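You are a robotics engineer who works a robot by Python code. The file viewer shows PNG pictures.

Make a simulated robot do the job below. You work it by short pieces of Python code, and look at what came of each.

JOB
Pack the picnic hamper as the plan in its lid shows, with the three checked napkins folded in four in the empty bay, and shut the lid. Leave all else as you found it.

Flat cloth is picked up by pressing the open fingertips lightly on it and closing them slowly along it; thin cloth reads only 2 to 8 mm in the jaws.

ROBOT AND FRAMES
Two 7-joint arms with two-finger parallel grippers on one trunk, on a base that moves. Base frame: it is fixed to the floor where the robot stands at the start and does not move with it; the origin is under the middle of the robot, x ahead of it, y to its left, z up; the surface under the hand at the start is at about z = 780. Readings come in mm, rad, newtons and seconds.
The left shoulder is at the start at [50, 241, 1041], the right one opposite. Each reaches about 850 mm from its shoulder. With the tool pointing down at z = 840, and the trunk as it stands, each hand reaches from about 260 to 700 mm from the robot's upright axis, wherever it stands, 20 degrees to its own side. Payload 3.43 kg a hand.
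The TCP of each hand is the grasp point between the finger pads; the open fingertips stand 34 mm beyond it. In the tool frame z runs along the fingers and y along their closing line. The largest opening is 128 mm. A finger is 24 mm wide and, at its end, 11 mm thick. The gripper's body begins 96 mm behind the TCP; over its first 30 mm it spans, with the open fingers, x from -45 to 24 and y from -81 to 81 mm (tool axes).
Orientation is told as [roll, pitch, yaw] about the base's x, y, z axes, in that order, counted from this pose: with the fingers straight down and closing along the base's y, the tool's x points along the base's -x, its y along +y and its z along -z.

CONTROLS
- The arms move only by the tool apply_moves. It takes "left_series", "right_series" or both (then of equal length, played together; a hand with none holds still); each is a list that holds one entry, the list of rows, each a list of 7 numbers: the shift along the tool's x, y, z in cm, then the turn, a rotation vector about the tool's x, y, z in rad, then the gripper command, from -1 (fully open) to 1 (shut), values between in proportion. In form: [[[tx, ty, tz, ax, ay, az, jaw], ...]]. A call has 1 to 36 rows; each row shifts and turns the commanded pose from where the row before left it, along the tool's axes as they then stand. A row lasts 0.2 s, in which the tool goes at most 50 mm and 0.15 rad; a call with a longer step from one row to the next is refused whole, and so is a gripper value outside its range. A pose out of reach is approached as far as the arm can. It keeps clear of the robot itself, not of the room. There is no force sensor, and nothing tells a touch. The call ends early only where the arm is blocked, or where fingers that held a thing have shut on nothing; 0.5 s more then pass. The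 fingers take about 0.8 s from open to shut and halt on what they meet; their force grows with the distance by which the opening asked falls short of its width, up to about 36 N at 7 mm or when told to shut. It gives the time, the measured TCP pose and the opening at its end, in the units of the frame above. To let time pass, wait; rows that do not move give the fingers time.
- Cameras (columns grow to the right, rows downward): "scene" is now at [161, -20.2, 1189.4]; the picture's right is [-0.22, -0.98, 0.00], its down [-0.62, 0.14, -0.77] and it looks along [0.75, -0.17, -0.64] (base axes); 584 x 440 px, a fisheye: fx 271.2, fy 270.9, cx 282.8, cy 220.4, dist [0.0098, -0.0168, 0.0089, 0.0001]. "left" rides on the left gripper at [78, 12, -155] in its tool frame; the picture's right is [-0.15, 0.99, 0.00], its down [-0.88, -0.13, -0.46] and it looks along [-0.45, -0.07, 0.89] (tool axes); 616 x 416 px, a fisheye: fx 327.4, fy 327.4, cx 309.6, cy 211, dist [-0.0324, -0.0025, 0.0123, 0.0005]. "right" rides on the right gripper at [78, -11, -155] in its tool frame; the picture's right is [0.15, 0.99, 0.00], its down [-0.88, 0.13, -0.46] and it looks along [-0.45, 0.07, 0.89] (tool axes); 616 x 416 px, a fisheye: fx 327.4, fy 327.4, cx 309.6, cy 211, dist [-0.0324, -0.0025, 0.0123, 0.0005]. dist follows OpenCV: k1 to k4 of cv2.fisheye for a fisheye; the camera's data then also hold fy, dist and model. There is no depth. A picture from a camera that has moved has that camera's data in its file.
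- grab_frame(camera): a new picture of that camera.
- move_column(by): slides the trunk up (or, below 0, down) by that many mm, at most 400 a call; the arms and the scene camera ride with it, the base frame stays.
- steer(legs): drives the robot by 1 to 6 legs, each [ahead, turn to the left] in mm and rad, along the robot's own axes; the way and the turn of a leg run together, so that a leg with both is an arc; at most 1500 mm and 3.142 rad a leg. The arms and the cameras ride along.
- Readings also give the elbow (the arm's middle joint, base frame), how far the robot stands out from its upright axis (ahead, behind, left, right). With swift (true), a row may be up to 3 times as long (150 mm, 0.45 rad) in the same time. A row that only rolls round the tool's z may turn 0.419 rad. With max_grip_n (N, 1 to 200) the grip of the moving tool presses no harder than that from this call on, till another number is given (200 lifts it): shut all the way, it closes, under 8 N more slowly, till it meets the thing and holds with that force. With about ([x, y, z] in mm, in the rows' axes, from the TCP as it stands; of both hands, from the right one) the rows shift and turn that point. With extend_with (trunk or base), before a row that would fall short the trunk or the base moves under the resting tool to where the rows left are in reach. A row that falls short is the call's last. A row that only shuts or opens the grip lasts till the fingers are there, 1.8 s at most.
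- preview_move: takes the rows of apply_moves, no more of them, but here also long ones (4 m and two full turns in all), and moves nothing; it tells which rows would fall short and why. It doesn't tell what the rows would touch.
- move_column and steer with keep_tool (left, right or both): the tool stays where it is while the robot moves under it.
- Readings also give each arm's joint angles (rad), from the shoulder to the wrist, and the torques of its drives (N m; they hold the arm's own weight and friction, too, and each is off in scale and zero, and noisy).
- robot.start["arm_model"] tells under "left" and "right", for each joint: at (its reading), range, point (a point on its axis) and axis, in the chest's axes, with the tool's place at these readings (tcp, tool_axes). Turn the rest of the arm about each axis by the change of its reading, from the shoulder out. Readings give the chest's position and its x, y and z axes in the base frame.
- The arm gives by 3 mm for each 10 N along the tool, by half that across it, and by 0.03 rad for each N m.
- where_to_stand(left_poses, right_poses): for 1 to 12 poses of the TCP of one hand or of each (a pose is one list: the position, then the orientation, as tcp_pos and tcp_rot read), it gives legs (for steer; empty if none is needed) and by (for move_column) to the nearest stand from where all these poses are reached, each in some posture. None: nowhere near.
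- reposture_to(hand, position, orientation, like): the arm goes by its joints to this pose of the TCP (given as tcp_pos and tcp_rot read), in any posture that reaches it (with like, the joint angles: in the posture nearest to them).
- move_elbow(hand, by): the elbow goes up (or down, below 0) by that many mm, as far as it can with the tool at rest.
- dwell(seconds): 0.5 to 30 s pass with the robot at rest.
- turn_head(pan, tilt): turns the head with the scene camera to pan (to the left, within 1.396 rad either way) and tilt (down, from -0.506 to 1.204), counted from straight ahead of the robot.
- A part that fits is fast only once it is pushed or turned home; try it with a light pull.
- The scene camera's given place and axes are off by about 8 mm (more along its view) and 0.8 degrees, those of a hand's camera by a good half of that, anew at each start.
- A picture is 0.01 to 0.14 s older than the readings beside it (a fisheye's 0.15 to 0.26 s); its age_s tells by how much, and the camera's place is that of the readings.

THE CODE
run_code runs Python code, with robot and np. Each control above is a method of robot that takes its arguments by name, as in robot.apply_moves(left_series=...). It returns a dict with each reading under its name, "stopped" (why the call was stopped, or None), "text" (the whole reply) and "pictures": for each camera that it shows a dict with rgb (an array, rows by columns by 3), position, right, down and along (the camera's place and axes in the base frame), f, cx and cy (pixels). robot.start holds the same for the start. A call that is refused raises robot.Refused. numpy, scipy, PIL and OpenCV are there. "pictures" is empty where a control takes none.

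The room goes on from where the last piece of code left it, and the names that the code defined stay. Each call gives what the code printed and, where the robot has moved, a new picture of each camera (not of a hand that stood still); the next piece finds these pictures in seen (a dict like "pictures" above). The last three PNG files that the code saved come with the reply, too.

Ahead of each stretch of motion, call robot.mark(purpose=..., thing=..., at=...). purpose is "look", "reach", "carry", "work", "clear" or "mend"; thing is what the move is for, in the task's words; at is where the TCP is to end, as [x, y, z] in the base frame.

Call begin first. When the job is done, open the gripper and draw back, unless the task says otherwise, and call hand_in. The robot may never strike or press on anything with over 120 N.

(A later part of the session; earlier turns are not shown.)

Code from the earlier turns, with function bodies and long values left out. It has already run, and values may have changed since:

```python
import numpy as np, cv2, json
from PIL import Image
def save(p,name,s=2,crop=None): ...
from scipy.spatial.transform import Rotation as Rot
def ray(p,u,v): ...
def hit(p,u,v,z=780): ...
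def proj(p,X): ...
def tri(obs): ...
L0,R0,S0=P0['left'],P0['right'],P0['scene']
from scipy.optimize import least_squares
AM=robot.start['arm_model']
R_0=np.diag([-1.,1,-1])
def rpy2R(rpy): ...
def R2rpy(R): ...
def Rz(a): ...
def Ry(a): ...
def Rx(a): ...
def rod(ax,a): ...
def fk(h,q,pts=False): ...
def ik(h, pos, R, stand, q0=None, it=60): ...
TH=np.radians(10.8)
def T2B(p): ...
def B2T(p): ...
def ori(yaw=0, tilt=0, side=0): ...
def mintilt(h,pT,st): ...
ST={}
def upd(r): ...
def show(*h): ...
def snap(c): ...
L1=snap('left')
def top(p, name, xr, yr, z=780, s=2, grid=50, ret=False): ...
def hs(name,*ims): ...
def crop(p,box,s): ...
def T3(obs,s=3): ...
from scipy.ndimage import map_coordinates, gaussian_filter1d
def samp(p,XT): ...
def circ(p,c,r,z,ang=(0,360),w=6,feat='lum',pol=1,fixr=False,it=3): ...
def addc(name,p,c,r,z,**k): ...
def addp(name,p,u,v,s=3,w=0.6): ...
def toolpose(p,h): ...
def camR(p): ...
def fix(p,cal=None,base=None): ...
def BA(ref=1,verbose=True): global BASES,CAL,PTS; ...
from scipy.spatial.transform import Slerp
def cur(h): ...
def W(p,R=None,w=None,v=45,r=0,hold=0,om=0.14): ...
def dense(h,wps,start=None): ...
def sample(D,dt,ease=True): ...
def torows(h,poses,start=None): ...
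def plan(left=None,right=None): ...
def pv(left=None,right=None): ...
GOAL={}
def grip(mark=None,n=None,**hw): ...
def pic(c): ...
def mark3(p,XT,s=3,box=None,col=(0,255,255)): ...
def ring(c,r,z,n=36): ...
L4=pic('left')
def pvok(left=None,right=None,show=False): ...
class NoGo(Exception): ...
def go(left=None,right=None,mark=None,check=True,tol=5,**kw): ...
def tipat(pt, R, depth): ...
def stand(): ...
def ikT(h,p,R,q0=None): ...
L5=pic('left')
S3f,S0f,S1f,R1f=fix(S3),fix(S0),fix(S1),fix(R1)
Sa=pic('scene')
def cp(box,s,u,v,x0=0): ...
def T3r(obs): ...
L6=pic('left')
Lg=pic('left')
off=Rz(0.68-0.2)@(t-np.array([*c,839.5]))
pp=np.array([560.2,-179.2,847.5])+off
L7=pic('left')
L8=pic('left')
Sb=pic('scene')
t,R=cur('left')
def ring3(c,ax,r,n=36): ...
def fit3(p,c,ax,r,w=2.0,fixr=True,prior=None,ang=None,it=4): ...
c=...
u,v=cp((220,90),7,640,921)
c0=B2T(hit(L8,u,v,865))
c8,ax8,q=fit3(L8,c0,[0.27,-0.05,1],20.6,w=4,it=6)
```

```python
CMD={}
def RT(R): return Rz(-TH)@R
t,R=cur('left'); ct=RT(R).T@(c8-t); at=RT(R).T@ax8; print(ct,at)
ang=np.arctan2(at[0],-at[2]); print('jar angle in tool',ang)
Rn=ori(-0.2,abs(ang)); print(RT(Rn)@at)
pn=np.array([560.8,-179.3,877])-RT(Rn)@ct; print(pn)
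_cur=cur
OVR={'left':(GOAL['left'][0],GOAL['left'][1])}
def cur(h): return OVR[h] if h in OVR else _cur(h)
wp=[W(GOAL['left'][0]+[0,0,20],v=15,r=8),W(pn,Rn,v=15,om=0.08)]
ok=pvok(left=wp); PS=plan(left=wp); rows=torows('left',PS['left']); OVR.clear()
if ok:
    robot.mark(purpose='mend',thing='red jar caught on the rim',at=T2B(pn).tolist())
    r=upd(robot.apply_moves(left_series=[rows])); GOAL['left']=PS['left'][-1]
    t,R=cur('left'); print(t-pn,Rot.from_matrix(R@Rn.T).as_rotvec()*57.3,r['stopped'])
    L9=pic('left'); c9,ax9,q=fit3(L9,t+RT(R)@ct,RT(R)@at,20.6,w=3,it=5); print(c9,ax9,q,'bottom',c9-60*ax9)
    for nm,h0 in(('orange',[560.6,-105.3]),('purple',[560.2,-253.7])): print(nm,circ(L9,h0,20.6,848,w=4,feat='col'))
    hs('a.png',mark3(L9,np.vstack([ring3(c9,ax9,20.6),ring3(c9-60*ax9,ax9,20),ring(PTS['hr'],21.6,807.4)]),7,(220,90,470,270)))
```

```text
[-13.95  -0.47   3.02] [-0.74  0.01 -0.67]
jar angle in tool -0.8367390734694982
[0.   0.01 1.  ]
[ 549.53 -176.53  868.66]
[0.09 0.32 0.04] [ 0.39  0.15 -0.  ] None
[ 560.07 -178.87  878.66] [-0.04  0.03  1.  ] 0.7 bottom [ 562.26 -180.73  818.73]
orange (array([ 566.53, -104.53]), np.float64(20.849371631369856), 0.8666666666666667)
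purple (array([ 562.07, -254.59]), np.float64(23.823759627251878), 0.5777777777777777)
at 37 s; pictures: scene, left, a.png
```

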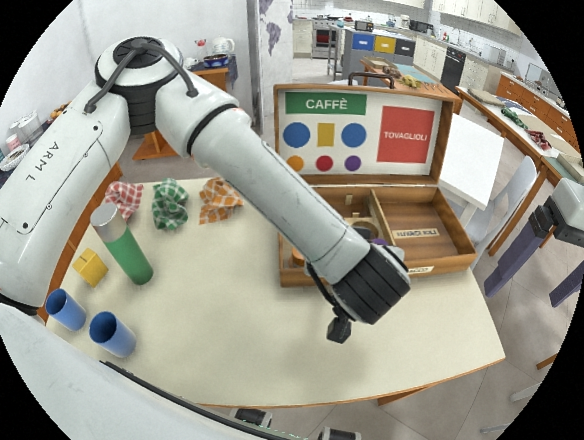

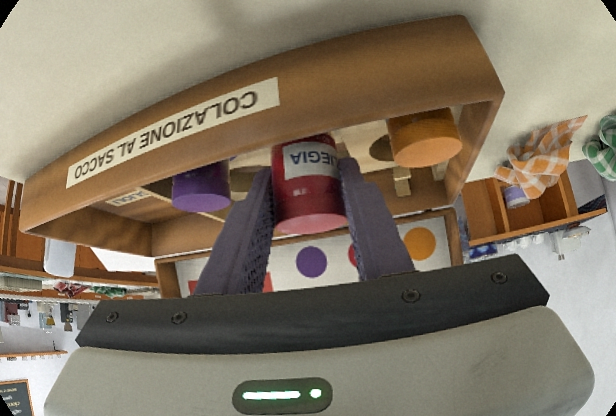

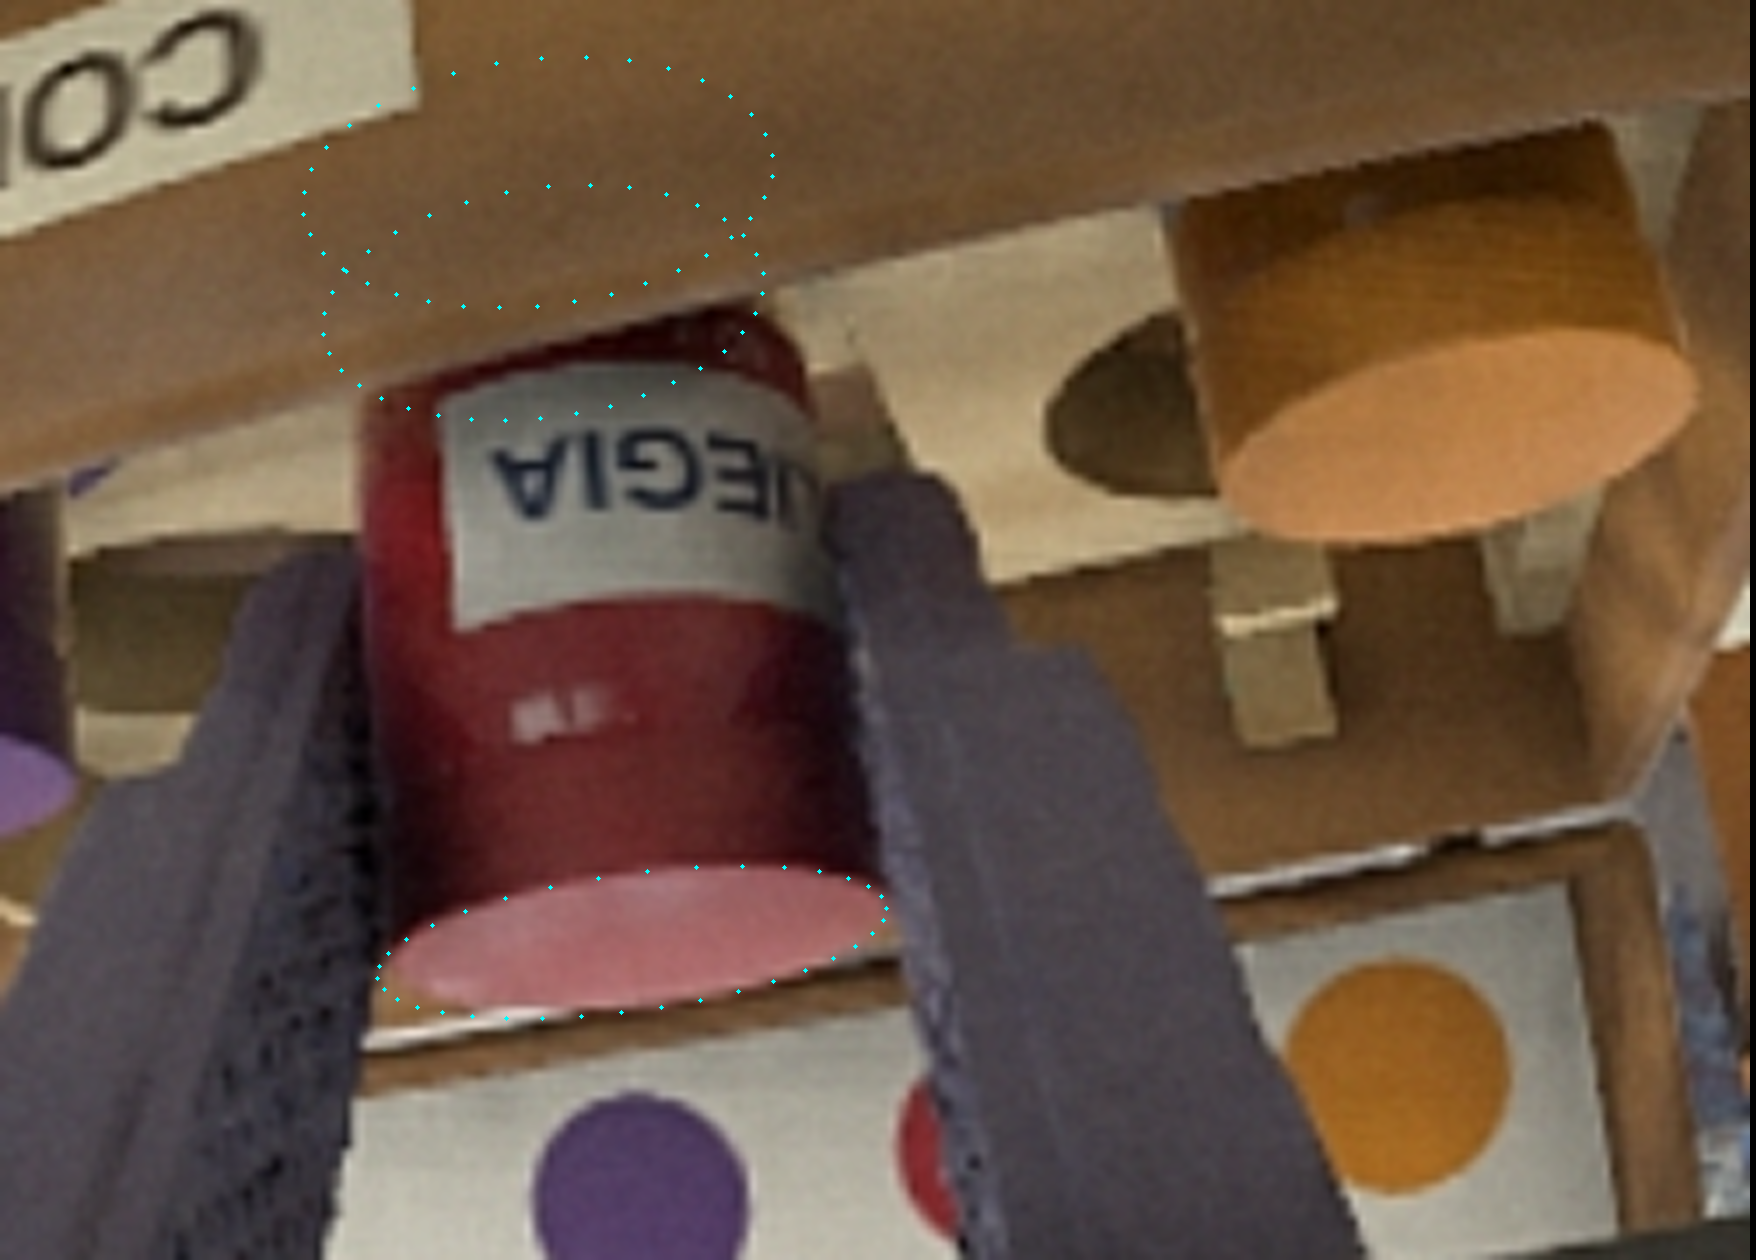

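```python
def edgepts(p,P,w=3,feat=None,pol=0):
    im=p['rgb'].astype(float); uv=proj(p,T2B(P)); tg=np.roll(uv,-1,0)-np.roll(uv,1,0); n=np.stack([tg[:,1],-tg[:,0]],-1); n/=np.linalg.norm(n,axis=1,keepdims=True)
    n*=np.sign(((uv-uv.mean(0))*n).sum(1))[:,None]
    s=np.arange(-w-1,w+1.01,0.2); Q=uv[:,None]+s[None,:,None]*n[:,None]
    v=np.stack([map_coordinates(im[...,j],[Q[...,1],Q[...,0]],order=3,mode='nearest') for j in range(3)],-1)
    g=gaussian_filter1d(v,3,axis=1,order=1)
    g=(np.linalg.norm(g,axis=-1) if feat is None else -(g@np.array(feat,float)))[:,5:-5]
    return Q[np.arange(len(P)),g.argmax(1)+5],n,g.max(1)
def fitE(p,E,n,c,ax,r,freeax=True):
    def f(x):
        a=np.array(ax)+np.array([x[3],x[4],0])*0.02; U=proj(p,T2B(ring3(x[:3],a,r,720)))
        d=np.linalg.norm(U[None]-E[:,None],axis=-1); j=d.argmin(1)
        return np.r_[((U[j]-E)*n).sum(1),x[3:]*(0.01 if freeax else 100)]
    so=least_squares(f,[*c,0,0],loss='cauchy',f_scale=0.3,diff_step=1e-5); a=np.array(ax)+np.array([so.x[3],so.x[4],0])*0.02
    return so.x[:3],a/np.linalg.norm(a),(np.abs(so.fun[:-2])<0.5).mean()
ims=[]
E,n,g=edgepts(L9,ring3(c9+[0,0.3,-0.3],[0,0,1],20.2,90),2.5,feat=[1,-0.6,0.2]); 
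im=crop(L9,(265,200,355,245),14).copy()
for u,v in E: cv2.circle(im,(int((u-265+.5)*14),int((v-200+.5)*14)),2,(0,255,255),-1)
Image.fromarray(im).save('a.png')
for r0 in (20.5,20.8): print('red',r0,fitE(L9,E,n,c9,[0,0,1],r0))
for p,nm in((L9,'L9'),(L7,'L7'),(L8,'L8')):
  for c0,ft in(([560.6,-105.3],[0,1,1]),([560.2,-253.7],[1,0,1])):
    c,_,_=circ(p,c0,20.6,848,w=6,feat='col'); 
    E2,n2,g=edgepts(p,ring3([*c,848],[0,0,1],20.6,90),3); print(nm,c0,fitE(p,E2,n2,[*c,848],[0,0,1],20.6),fitE(p,E2,n2,[*c,848],[0,0,1],20.6,False)[0])
Rb=pic('right'); hs('b.png',mark3(Rb,np.vstack([ring3(c9,[0,0,1],20.6),ring3(c9-[0,0,60],[0,0,1],20),ring(PTS['hr'],21.6,807.4)]),6,(400,170,580,310)))
```

```text
red 20.5 (array([ 561.96, -178.75,  877.99]), array([-0.04,  0.  ,  1.  ]), np.float64(0.7777777777777778))
red 20.8 (array([ 563.92, -179.32,  877.53]), array([-0.04,  0.  ,  1.  ]), np.float64(0.7777777777777778))
L9 [560.6, -105.3] (array([ 562.64, -105.14,  849.65]), array([ 0., -0.,  1.]), np.float64(0.8888888888888888)) [ 563.37 -105.01  849.35]
L9 [560.2, -253.7] (array([ 561.54, -253.97,  849.92]), array([ 0.  , -0.01,  1.  ]), np.float64(0.8)) [ 562.1  -254.35  849.72]
L7 [560.6, -105.3] (array([ 562.92, -105.55,  845.13]), array([-0.,  0.,  1.]), np.float64(0.8333333333333334)) [ 562.63 -105.59  845.38]
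L7 [560.2, -253.7] (array([ 561.33, -254.7 ,  845.99]), array([-0.  , -0.01,  1.  ]), np.float64(0.7444444444444445)) [ 561.28 -254.68  846.05]
L8 [560.6, -105.3] (array([ 562.39, -105.53,  848.33]), array([0., 0., 1.]), np.float64(0.9555555555555556)) [ 562.65 -105.48  848.16]
L8 [560.2, -253.7] (array([ 565.26, -257.8 ,  845.86]), array([-0.01,  0.  ,  1.  ]), np.float64(0.6777777777777778)) [ 563.75 -256.5   846.87]
at 37 s; pictures: a.png, b.png
```

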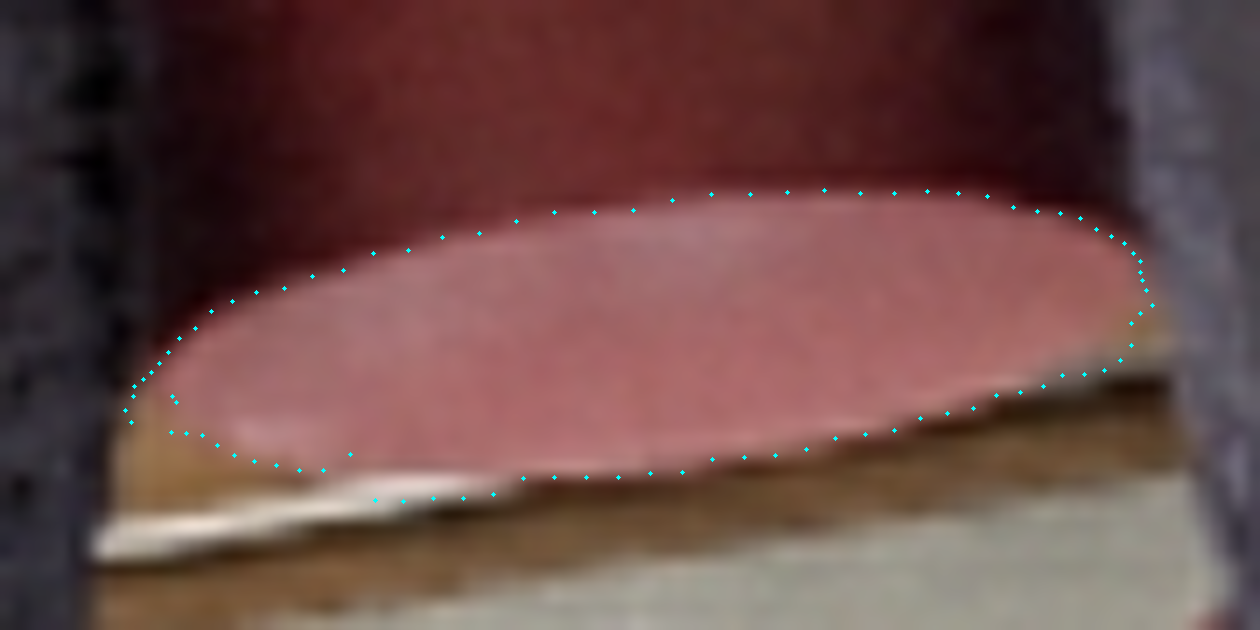

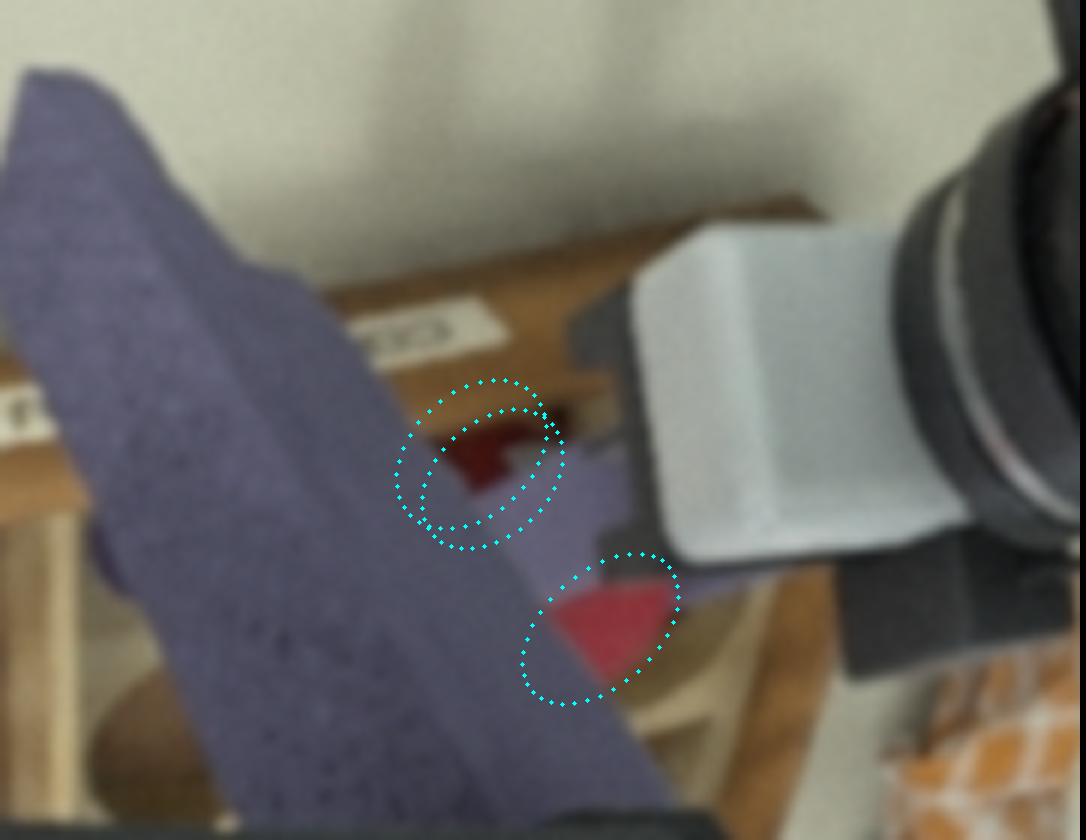

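```python
t,R=cur('left'); c=np.array([562.6,-178.9,877.8]); ct=RT(R).T@(c-t)
Rn2=Rz(TH-0.2)@Ry(0.03)@Rz(-TH+0.2)@R; print(RT(Rn2)@RT(R).T@np.array([-0.03,0,1]))
p1=c+[-0.2,-0.5,-4]-RT(Rn2)@ct
go(left=[W(p1,Rn2,v=5,hold=2),W(p1+[0,0,-11],v=5)],mark=('mend','red jar into its hole'),tol=2)
print(ST['left_joint torques'])
Lx=pic('left'); hs('a.png',crop(L9,(240,85,380,255),5),crop(Lx,(240,85,380,255),5))
```

```text
[-0.   -0.01  1.  ]
left at [ 549.21 -176.74  854.7 ] err [ 0.05 -0.09  0.6 ] rot err [-0.2 -0.5 -0. ] w 40.2 q [ 1.83  0.04 -2.07  1.99 -2.23  1.48 -0.89] t 38.6
[11.74, 1.67, 4.79, -1.66, -0.59, 0.61, -0.05]
at 39 s; pictures: scene, left, a.png
```

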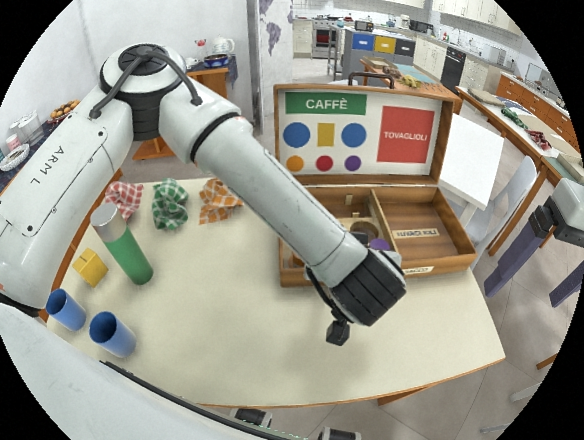

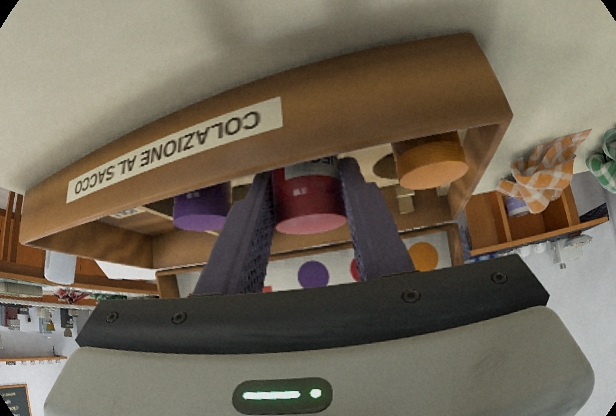

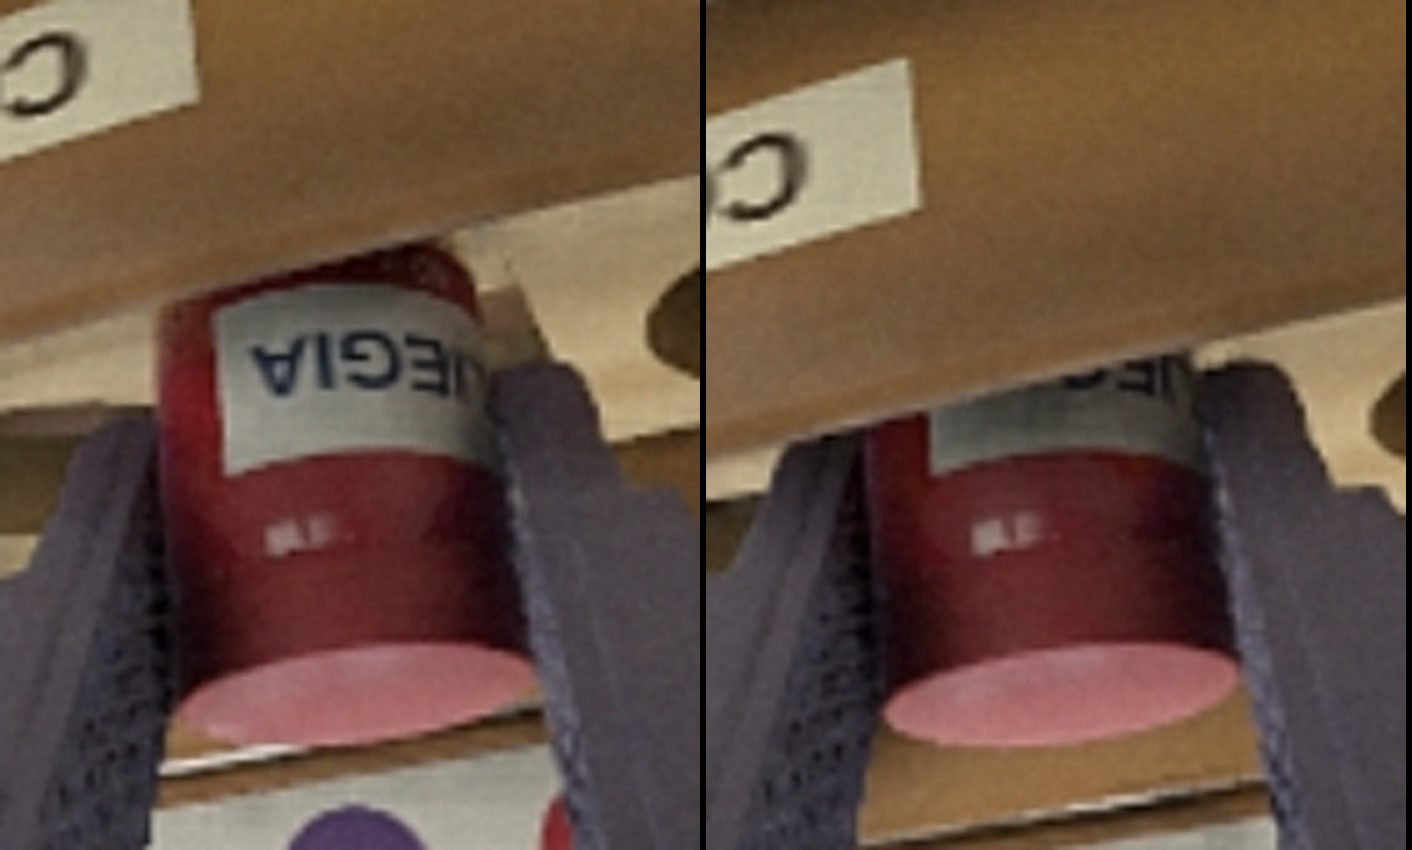

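```python
def cur(h):
    if h in GOAL and np.linalg.norm(GOAL[h][0]-_cur(h)[0])>2.0 and HOLD.get(h): return GOAL[h][0],GOAL[h][1]
    return _cur(h)
HOLD={}
go(left=[W(p1+[0,0,-21],v=6)],mark=('carry','red jar'),tol=3)
print(ST['left_joint torques'])
grip(left=50,mark=('clear','red jar'))
L1f,L0f=fix(L1),fix(L0)
hs('a.png',top(L1f,None,(660,790),(-310,-50),z=807.4,s=3.5,grid=10),top(L7,None,(660,790),(-310,-50),z=807.4,s=3.5,grid=10))
hs('b.png',crop(L1f,(255,175,430,290),6),crop(L6,(60,110,200,260),6))
hs('c.png',crop(L0f,(490,110,616,235),6),crop(L1f,(500,0,616,75),6))
```

```text
left at [ 548.87 -176.37  843.6 ] err [-0.28  0.28 -0.5 ] rot err [-0. -0.  0.] w 40.2 q [ 1.81  0.04 -2.09  1.98 -2.26  1.47 -0.88] t 39.3
[12.04, 1.9, 4.98, -1.4, -0.56, 0.61, -0.05]
left grip 50.3 [ 549.54 -176.09  843.8 ] None
at 40 s; pictures: scene, left, a.png, b.png, c.png
```

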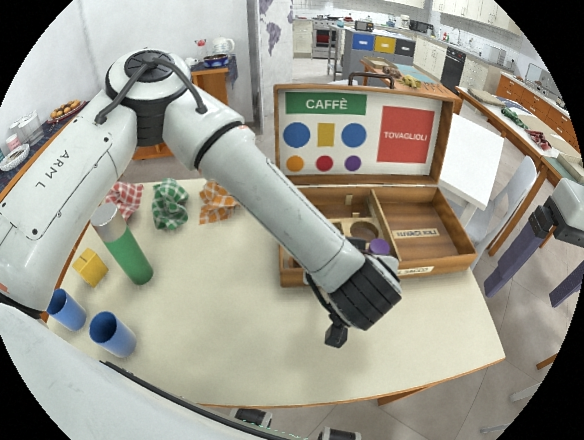

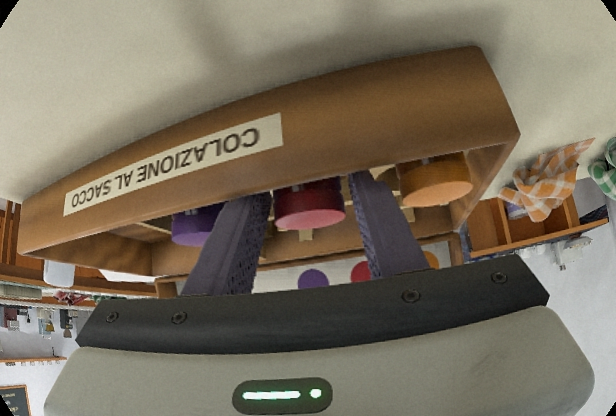

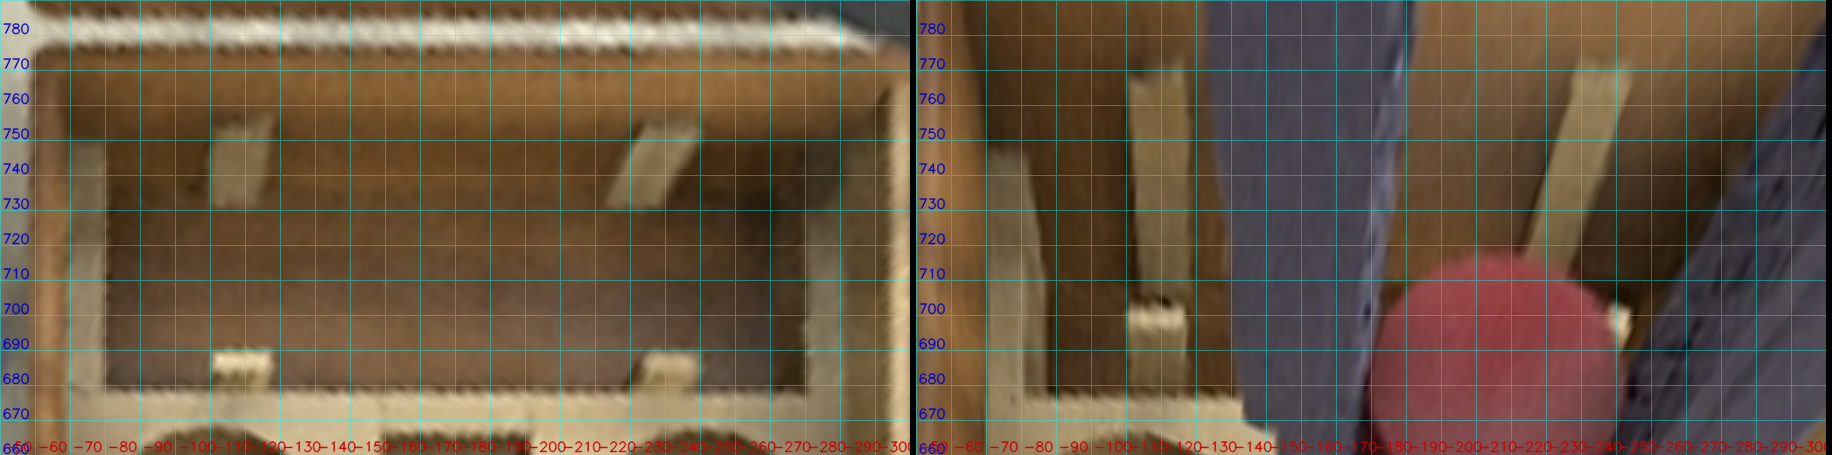

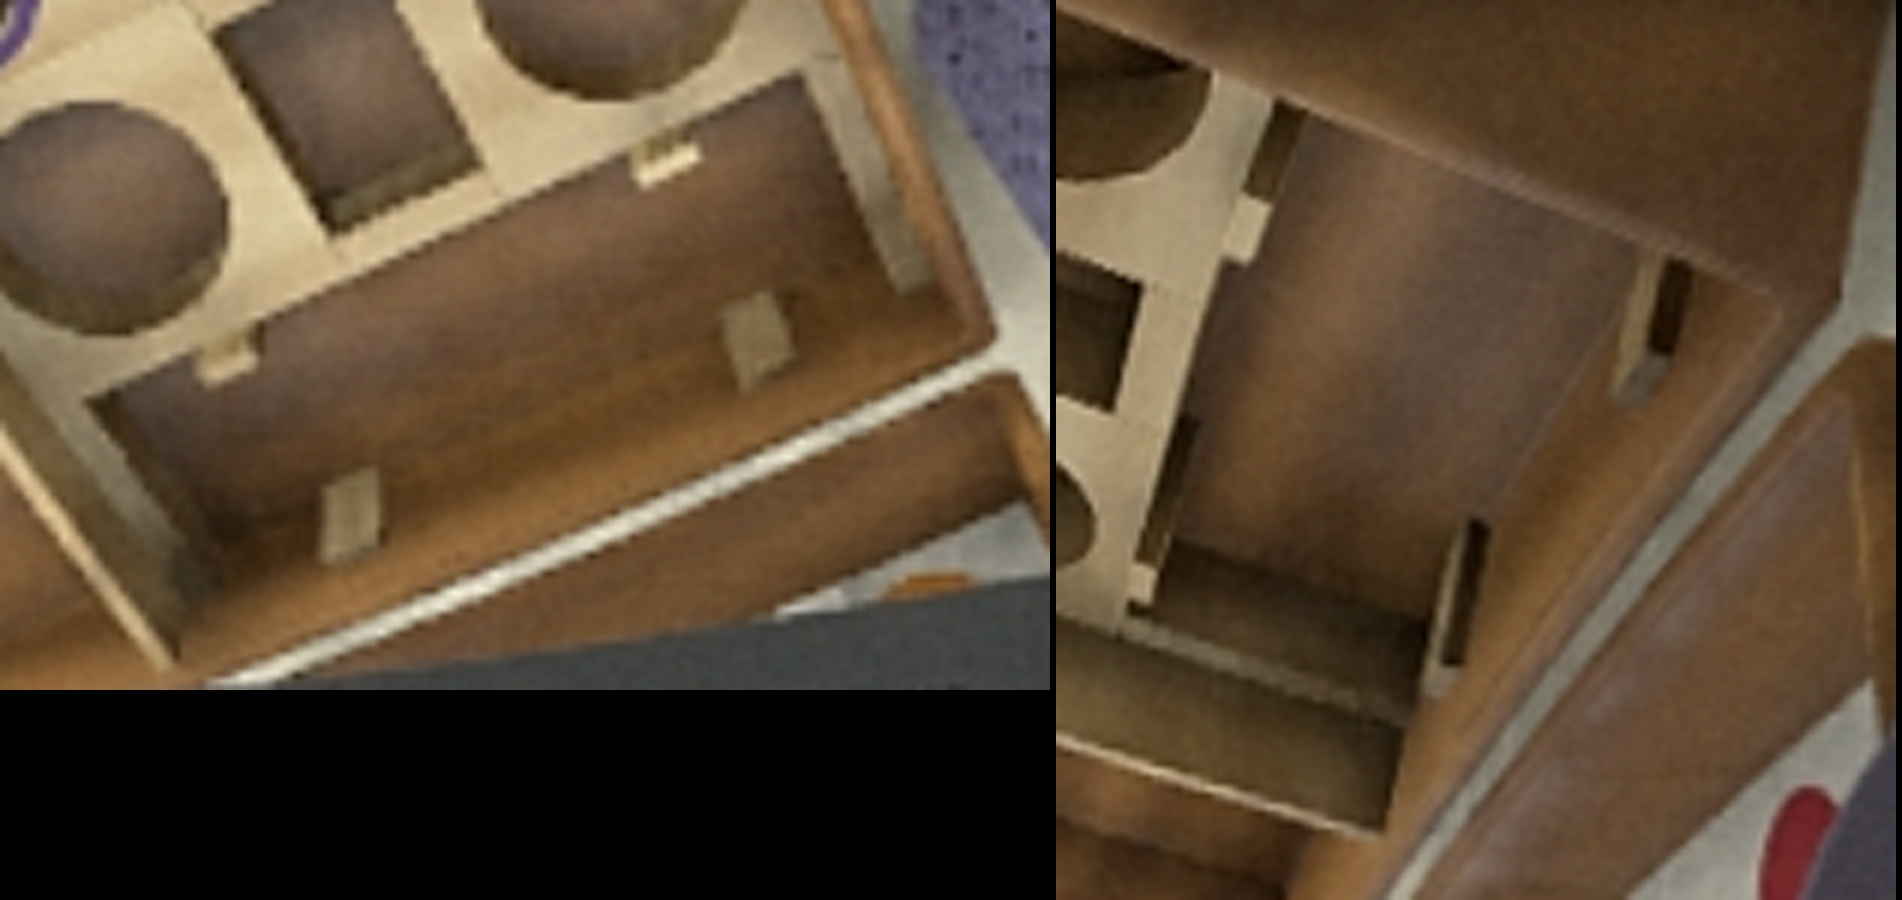

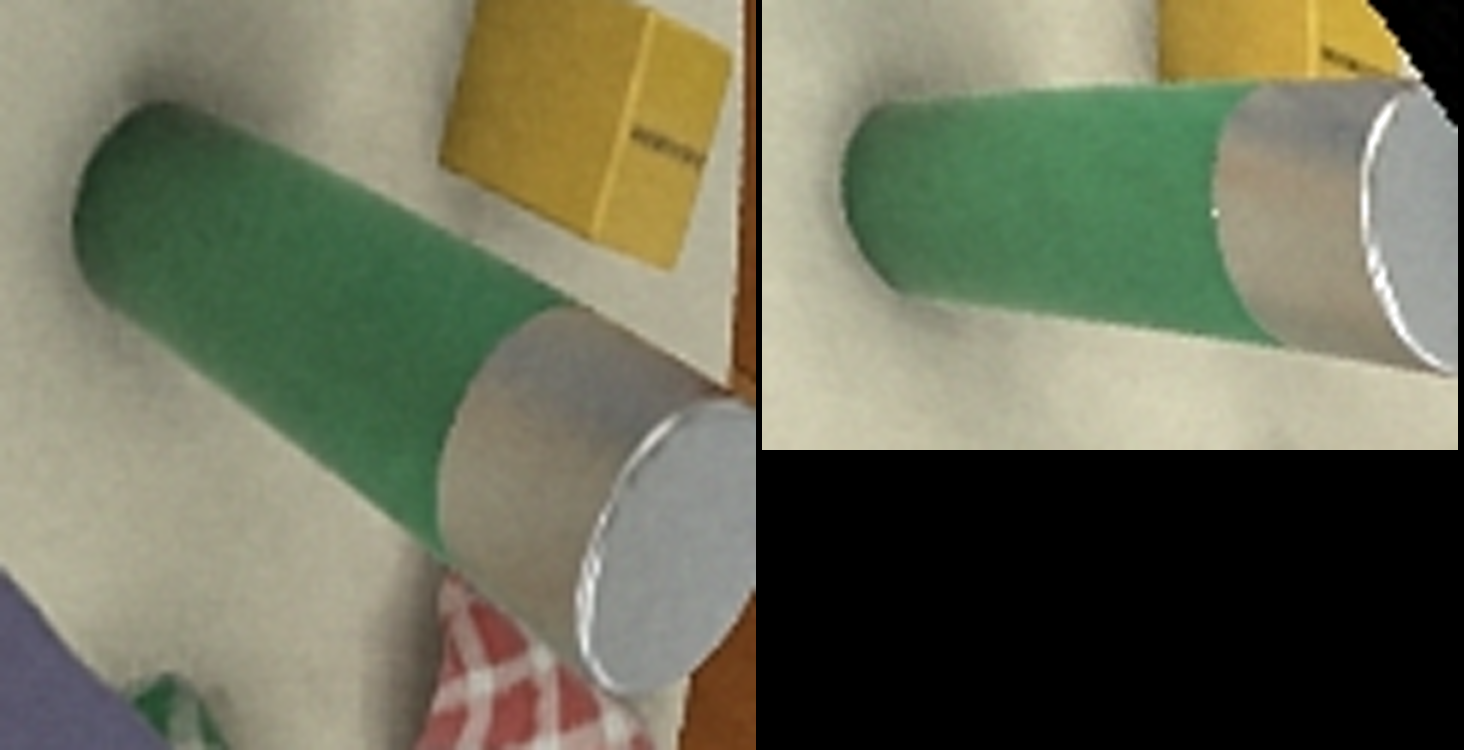

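```python
addc('cup1',L4,(396,247),30.5,857,w=2,feat='col')
obs=[]
for p,(u,v) in [(L0f,(1812,602)),(S0f,(124,680)),(S1f,(786,411)),(S3f,(311,641))]:
    c=B2T(hit(p,u/3-.33,v/3-.33,968))[:2]; c,r_,q=circ(p,c,27,968,w=3,feat='col'); print(c,r_,q); obs.append((p,*proj(p,T2B([*c,968]))))
tt,e=T3r(obs); print('thermos top',tt,e)
for p,a in((L0f,(160,330)),(L1f,(190,350)),(L4,(130,250)),(S3f,(130,280)),(S1f,(130,280))): print('base',circ(p,tt[:2],28,780,w=4,feat='col',ang=a,fixr=True))
print('cup2',circ(L4,(431,392),30.5,857,w=5,feat='col'),circ(S3f,(431,392),30.5,857,w=5,feat='col'),circ(S1f,(431,392),30.5,857,w=5,feat='col'))
print('peg fl',T3r([(L1f,*cp((255,175),6,703,159)),(L7,*cp((150,60),5,1307,662)),(L9,*cp((220,90),7,1338,612))]))
print('peg rl',T3r([(L1f,*cp((255,175),6,791,356)),(L7,*cp((150,60),5,1320,797)),(L9,*cp((220,90),7,1336,735))]))
cyl=lambda c,r,zs:np.vstack([ring(c,r,z) for z in zs])
P=cyl(tt,28,[780,925,tt[2]])
hs('a.png',mark3(L0f,P,5,(490,110,616,235)),mark3(L1f,P,5,(500,0,616,75)),mark3(S3f,P,6,(80,190,170,300)))
def yb(p,z): return top(p,None,(490,620),(310,440),z=z,s=4,grid=10)
hs('b.png',yb(L4,780),yb(L4,840),yb(S1f,840))
```

```text
cup1 left [396.24 247.19] 30.49 0.89
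[554.98 242.16] 28.70392071467777 0.5222222222222223
[553.47 240.47] 28.698322399677732 0.5666666666666667
[553.64 243.63] 28.853728300669754 0.5666666666666667
[555.17 241.51] 29.03092262569062 0.45555555555555555
thermos top [557.63 244.69 965.62] [0.6, 1.0, 1.1, 0.5]
base (array([556.2 , 243.53]), 28, 0.9333333333333333)
base (array([556.73, 242.58]), 28, 0.8888888888888888)
base (array([557.13, 243.14]), 28, 0.6777777777777778)
base (array([556.89, 243.51]), 28, 0.9)
base (array([556.94, 245.87]), 28, 0.9444444444444444)
cup2 (array([432.74, 389.13]), np.float64(30.456690134577578), 0.6444444444444445) (array([431.52, 389.76]), np.float64(30.701264463315052), 0.7555555555555555) (array([431.1, 391.1]), np.float64(30.615616627970443), 0.6111111111111112)
peg fl (array([ 682.19, -110.83,  821.22]), [0.9, 1.5, 0.9])
peg rl (array([ 743.43, -111.59,  821.05]), [0.4, 1.4, 1.0])
at 40 s; pictures: a.png, b.png
```

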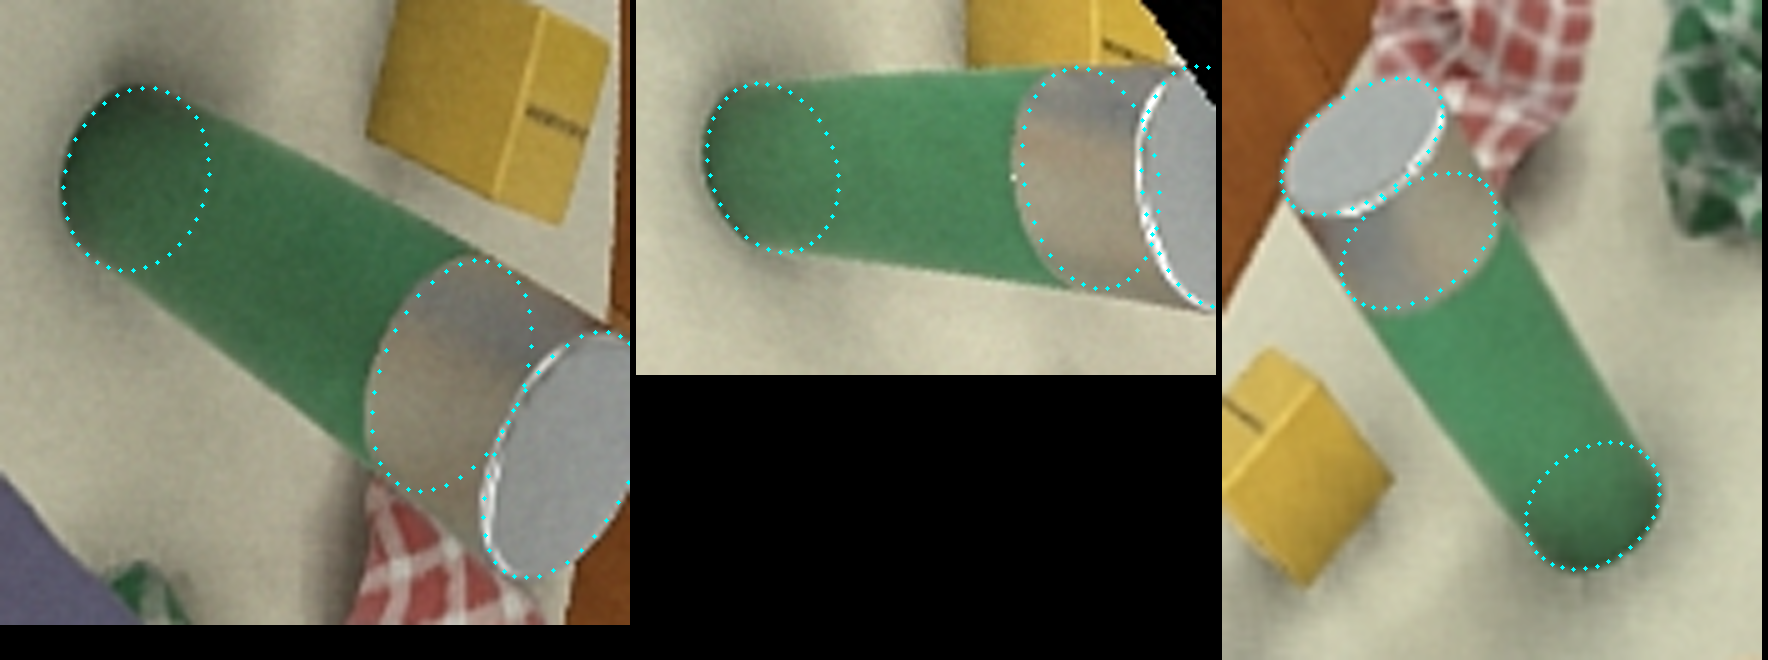

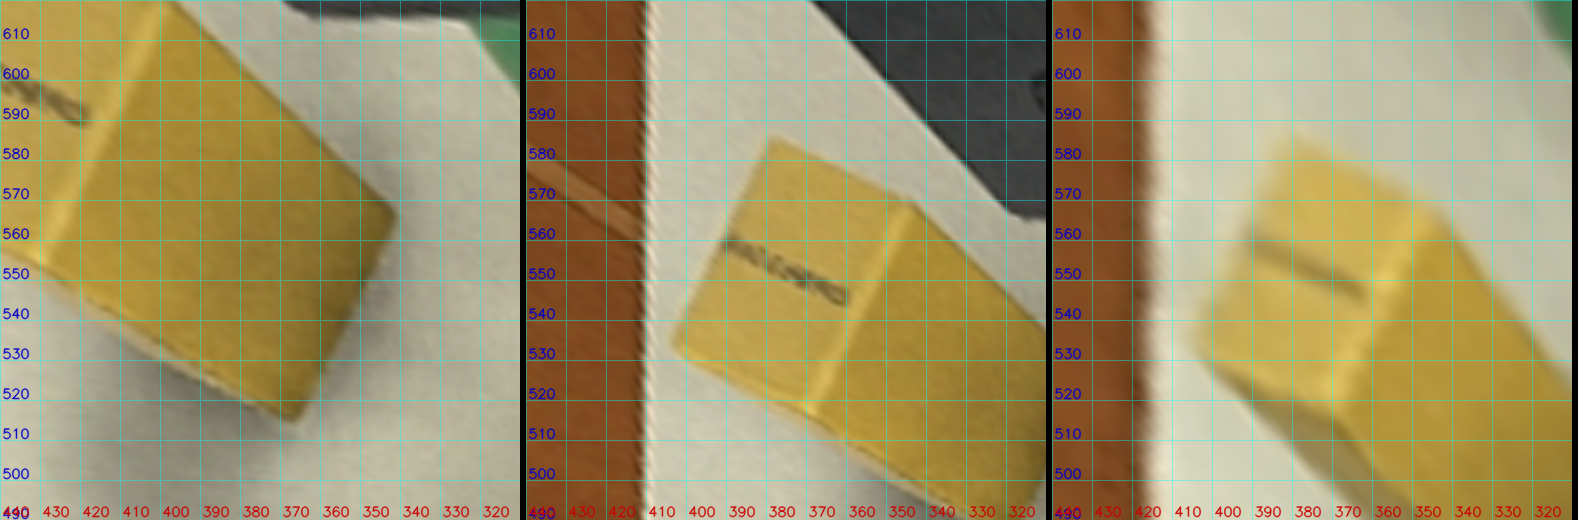

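```python
def thermos_plan(al,yg,be=0.40,d=10):
    Rg=ori(yg,np.pi/2-al); dc=(d-12*np.sin(al))/np.cos(al)
    A=np.array([557,244,869.]); pg=tipat(A,Rg,34-dc)
    ctr=RT(Rg).T@(np.array([557,244,873.3])-pg)
    Rp=Rz(TH)@Ry(-be)@Rz(np.pi/2)@Ry(al)@R_0
    pp=np.array([712.6,-180.2,833.])-RT(Rp)@ctr
    fw=np.array([np.cos(yg),np.sin(yg),0])
    t,R=cur('left')
    w1=[W(tipat(t,R,30)+[0,0,45],w=60,r=30,v=35),W(pg-fw*60+[0,0,30]+[20,-40,20],ori(yg*0.7,np.pi/2-al),w=84,r=40),W(pg-fw*45+[0,0,15],Rg)]
    w2=[W(pg,w=76,v=25)]
    Rm=Slerp([0,1],Rot.from_matrix([Rg,Rp]))(0.15).as_matrix()
    w3=[W(pg+[0,0,40],r=20,v=30),W(pg+[30,-70,85],Rm,r=50),W(pp+[-25,10,110],Rp,r=40),W(pp+[0,0,45],v=25)]
    return w1,w2,w3,[W(pp,v=10)],pg,Rg,pp,Rp,ctr
def simik(h,wps,pr=False):
    q=np.array(ST[h+'_joint angles']); worst=0; Q=[]
    for p,R,w in plan(**{h:wps})[h]:
        q,e,ea=ikT(h,p,R,q); worst=max(worst,e+ea*250); Q.append(q)
        if pr: print(p,q,e,B2T(Rz(stand()[2])@fk(h,q,True)[2][3]+ST['chest position']))
    rg=np.array(AM[h]['range']); Q=np.array(Q)
    return round(worst,1),np.round(np.minimum(Q-rg[:,0],rg[:,1]-Q).min(0),2)
for al in (0.6,0.75):
  for yg in (1.0,1.25,1.5):
    w1,w2,w3,w4,*_=thermos_plan(al,yg)
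    print(al,yg,pvok(left=w1+w2+w3+w4),simik('left',w1+w2+w3+w4))
```

```text
0.6 1.0 True (np.float64(2.6), array([0.73, 0.45, 0.14, 0.03, 0.65, 0.03, 2.1 ]))
0.6 1.25 True (np.float64(0.1), array([0.79, 0.45, 0.19, 0.21, 0.65, 0.03, 2.1 ]))
0.6 1.5 True (np.float64(0.4), array([0.8 , 0.45, 0.22, 0.36, 0.65, 0.03, 2.1 ]))
0.75 1.0 True (np.float64(4.8), array([0.76, 0.45, 0.27, 0.03, 0.65, 0.05, 2.1 ]))
0.75 1.25 True (np.float64(0.1), array([0.79, 0.45, 0.35, 0.19, 0.65, 0.03, 2.1 ]))
0.75 1.5 True (np.float64(0.1), array([0.8 , 0.45, 0.34, 0.34, 0.65, 0.03, 2.1 ]))
at 40 s; pictures: scene
```

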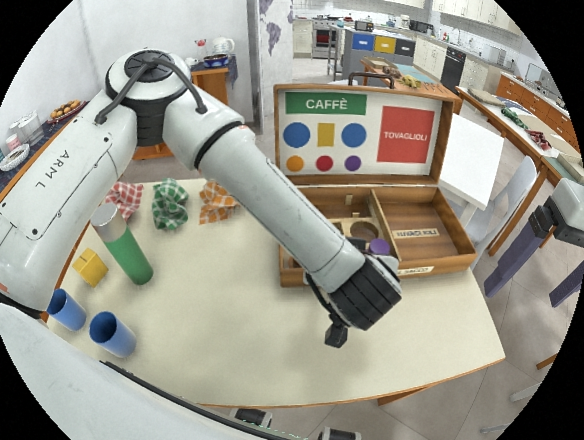

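```python
w1,w2,w3,w4,pg,Rg,pp,Rp,ctr=thermos_plan(0.72,1.25)
simik('left',w1+w2+w3+w4,True)
go(left=w1,mark=('reach','coffee flask'))
L10=pic('left'); show('left')
P=cyl((557,244),28.6,[780,923,966.5])
print(circ(L10,(557,244),28.6,780,w=3,feat='col',ang=(170,330),fixr=True))
hs('a.png',mark3(L10,P,3))
```

```text
[ 543.6  -174.92  862.06] [ 1.85  0.04 -2.06  2.01 -2.21  1.49 -0.89] 0.0 [ 516.72   75.38 1177.26]
[ 533.15 -170.47  894.95] [ 1.91  0.07 -1.99  2.07 -2.14  1.53 -0.91] 0.0 [ 513.25   83.35 1198.04]
[ 530.3  -144.34  912.15] [ 1.94  0.1  -1.95  2.12 -2.06  1.62 -0.84] 0.0 [ 512.73   92.84 1208.14]
[ 533.19 -105.8   916.15] [ 1.95  0.14 -1.95  2.17 -1.99  1.7  -0.74] 0.0 [ 515.92  106.56 1210.2 ]
[536.12 -67.18 920.08] [ 1.96  0.2  -1.96  2.21 -1.93  1.77 -0.64] 0.0 [ 519.27  123.08 1211.5 ]
[539.05 -28.55 924.01] [ 1.97  0.26 -1.97  2.25 -1.87  1.83 -0.56] 0.0 [ 522.27  142.82 1212.28]
[541.98  10.07 927.93] [ 1.98  0.33 -1.98  2.28 -1.81  1.88 -0.48] 0.0 [ 524.24  166.1  1212.7 ]
[544.91  48.7  931.86] [ 1.99  0.42 -2.    2.3  -1.77  1.91 -0.41] 0.0 [ 524.36  192.97 1212.7 ]
[547.82  87.3  935.75] [ 2.01  0.51 -2.03  2.32 -1.73  1.95 -0.37] 0.0 [ 521.79  223.09 1212.01]
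[547.97 122.42 934.05] [ 2.02  0.6  -2.07  2.32 -1.7   1.97 -0.31] 0.0 [ 518.39  249.4  1207.48]
[544.67 145.46 925.85] [ 2.01  0.64 -2.11  2.3  -1.66  1.98 -0.24] 0.0 [ 516.89  261.59 1202.81]
[539.11 165.86 913.08] [ 1.99  0.68 -2.15  2.26 -1.63  1.97 -0.16] 0.0 [ 516.53  271.85 1194.77]
[538.02 186.89 901.83] [ 1.98  0.73 -2.19  2.25 -1.65  1.97 -0.13] 0.0 [ 513.37  288.27 1186.4 ]
[545.5  209.38 893.93] [ 1.99  0.81 -2.24  2.26 -1.73  1.95 -0.18] 0.0 [ 505.18  310.81 1181.22]
[549.6  221.72 903.11] [ 2.03  0.86 -2.25  2.28 -1.74  1.97 -0.23] 0.0 [ 496.12  326.46 1184.34]
[553.12 213.5  933.48] [ 2.13  0.86 -2.23  2.27 -1.66  1.98 -0.28] 0.2 [ 487.85  328.05 1204.81]
[568.11 178.38 957.03] [ 2.17  0.83 -2.13  2.19 -1.58  1.94 -0.33] 0.0 [ 485.43  322.66 1217.51]
[582.17 141.82 970.23] [ 2.18  0.8  -2.06  2.11 -1.53  1.88 -0.36] 0.0 [ 486.9   314.16 1224.21]
[592.55 111.63 973.18] [ 2.17  0.81 -2.    2.07 -1.5   1.79 -0.37] 0.0 [ 487.21  314.52 1223.17]
[602.9   79.68 972.24] [ 2.15  0.81 -1.95  2.02 -1.5   1.69 -0.37] 0.0 [ 489.59  313.37 1219.4 ]
[613.25  47.69 971.2 ] [ 2.11  0.81 -1.91  1.99 -1.5   1.58 -0.36] 0.0 [ 492.48  312.53 1213.92]
[623.6   15.7  970.15] [ 2.08  0.81 -1.87  1.95 -1.5   1.47 -0.36] 0.0 [ 495.84  311.72 1206.85]
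[633.95 -16.3  969.11] [ 2.03  0.81 -1.84  1.92 -1.52  1.34 -0.35] 0.0 [ 499.71  310.56 1198.25]
[644.29 -48.29 968.07] [ 1.98  0.81 -1.81  1.9  -1.54  1.21 -0.33] 0.0 [ 504.11  308.57 1188.19]
[654.64 -80.28 967.02] [ 1.92  0.81 -1.79  1.87 -1.56  1.07 -0.32] 0.0 [ 509.07  305.22 1176.69]
[ 664.99 -112.28  965.98] [ 1.86  0.79 -1.77  1.83 -1.6   0.92 -0.3 ] 0.0 [ 514.6   299.93 1163.69]
[ 675.47 -140.17  960.75] [ 1.78  0.78 -1.75  1.8  -1.64  0.76 -0.29] 0.0 [ 519.53  295.66 1147.  ]
[ 685.89 -155.58  944.1 ] [ 1.73  0.75 -1.76  1.74 -1.67  0.68 -0.29] 0.0 [ 525.18  285.03 1135.17]
[ 695.05 -160.55  921.47] [ 1.68  0.72 -1.77  1.7  -1.69  0.64 -0.31] 0.0 [ 528.99  276.82 1124.82]
[ 703.46 -163.91  899.09] [ 1.64  0.7  -1.79  1.65 -1.7   0.6  -0.34] 0.0 [ 531.89  269.57 1114.18]
[ 703.46 -163.91  889.1 ] [ 1.62  0.69 -1.79  1.64 -1.72  0.58 -0.33] 0.1 [ 532.3   268.69 1109.83]
[ 703.46 -163.91  879.1 ] [ 1.6   0.69 -1.8   1.64 -1.74  0.57 -0.33] 0.1 [ 532.7   267.63 1105.4 ]
[ 703.46 -163.91  869.11] [ 1.59  0.69 -1.81  1.63 -1.76  0.55 -0.32] 0.1 [ 533.06  266.45 1100.89]
[ 703.46 -163.91  859.12] [ 1.57  0.68 -1.82  1.62 -1.78  0.53 -0.31] 0.1 [ 533.37  265.17 1096.31]
[ 703.46 -163.91  854.62] [ 1.56  0.68 -1.82  1.62 -1.78  0.52 -0.31] 0.0 [ 533.51  264.5  1094.2 ]
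left at [533.79 178.95 904.9 ] err [-1.62 -0.07  0.31] rot err [0.1 0.5 0.1] w 82.3 q [ 2.12  0.61 -2.34  2.24 -1.54  1.82 -0.11] t 43.3
left T [533.79 178.95 904.9 ] z [ 0.23  0.72 -0.66] y [-0.95  0.31  0.01] w 82.3 q [2.122, 0.607, -2.34, 2.239, -1.538, 1.82, -0.113] elb [ 507.24  257.51 1227.  ]
stop None t 43.3 robot [108.3, -9.5, -0.157] chest [109.4, -8.8, 1101.6]
(array([558.04, 247.36]), 28.6, 0.8888888888888888)
at 43 s; pictures: scene, left, a.png
```

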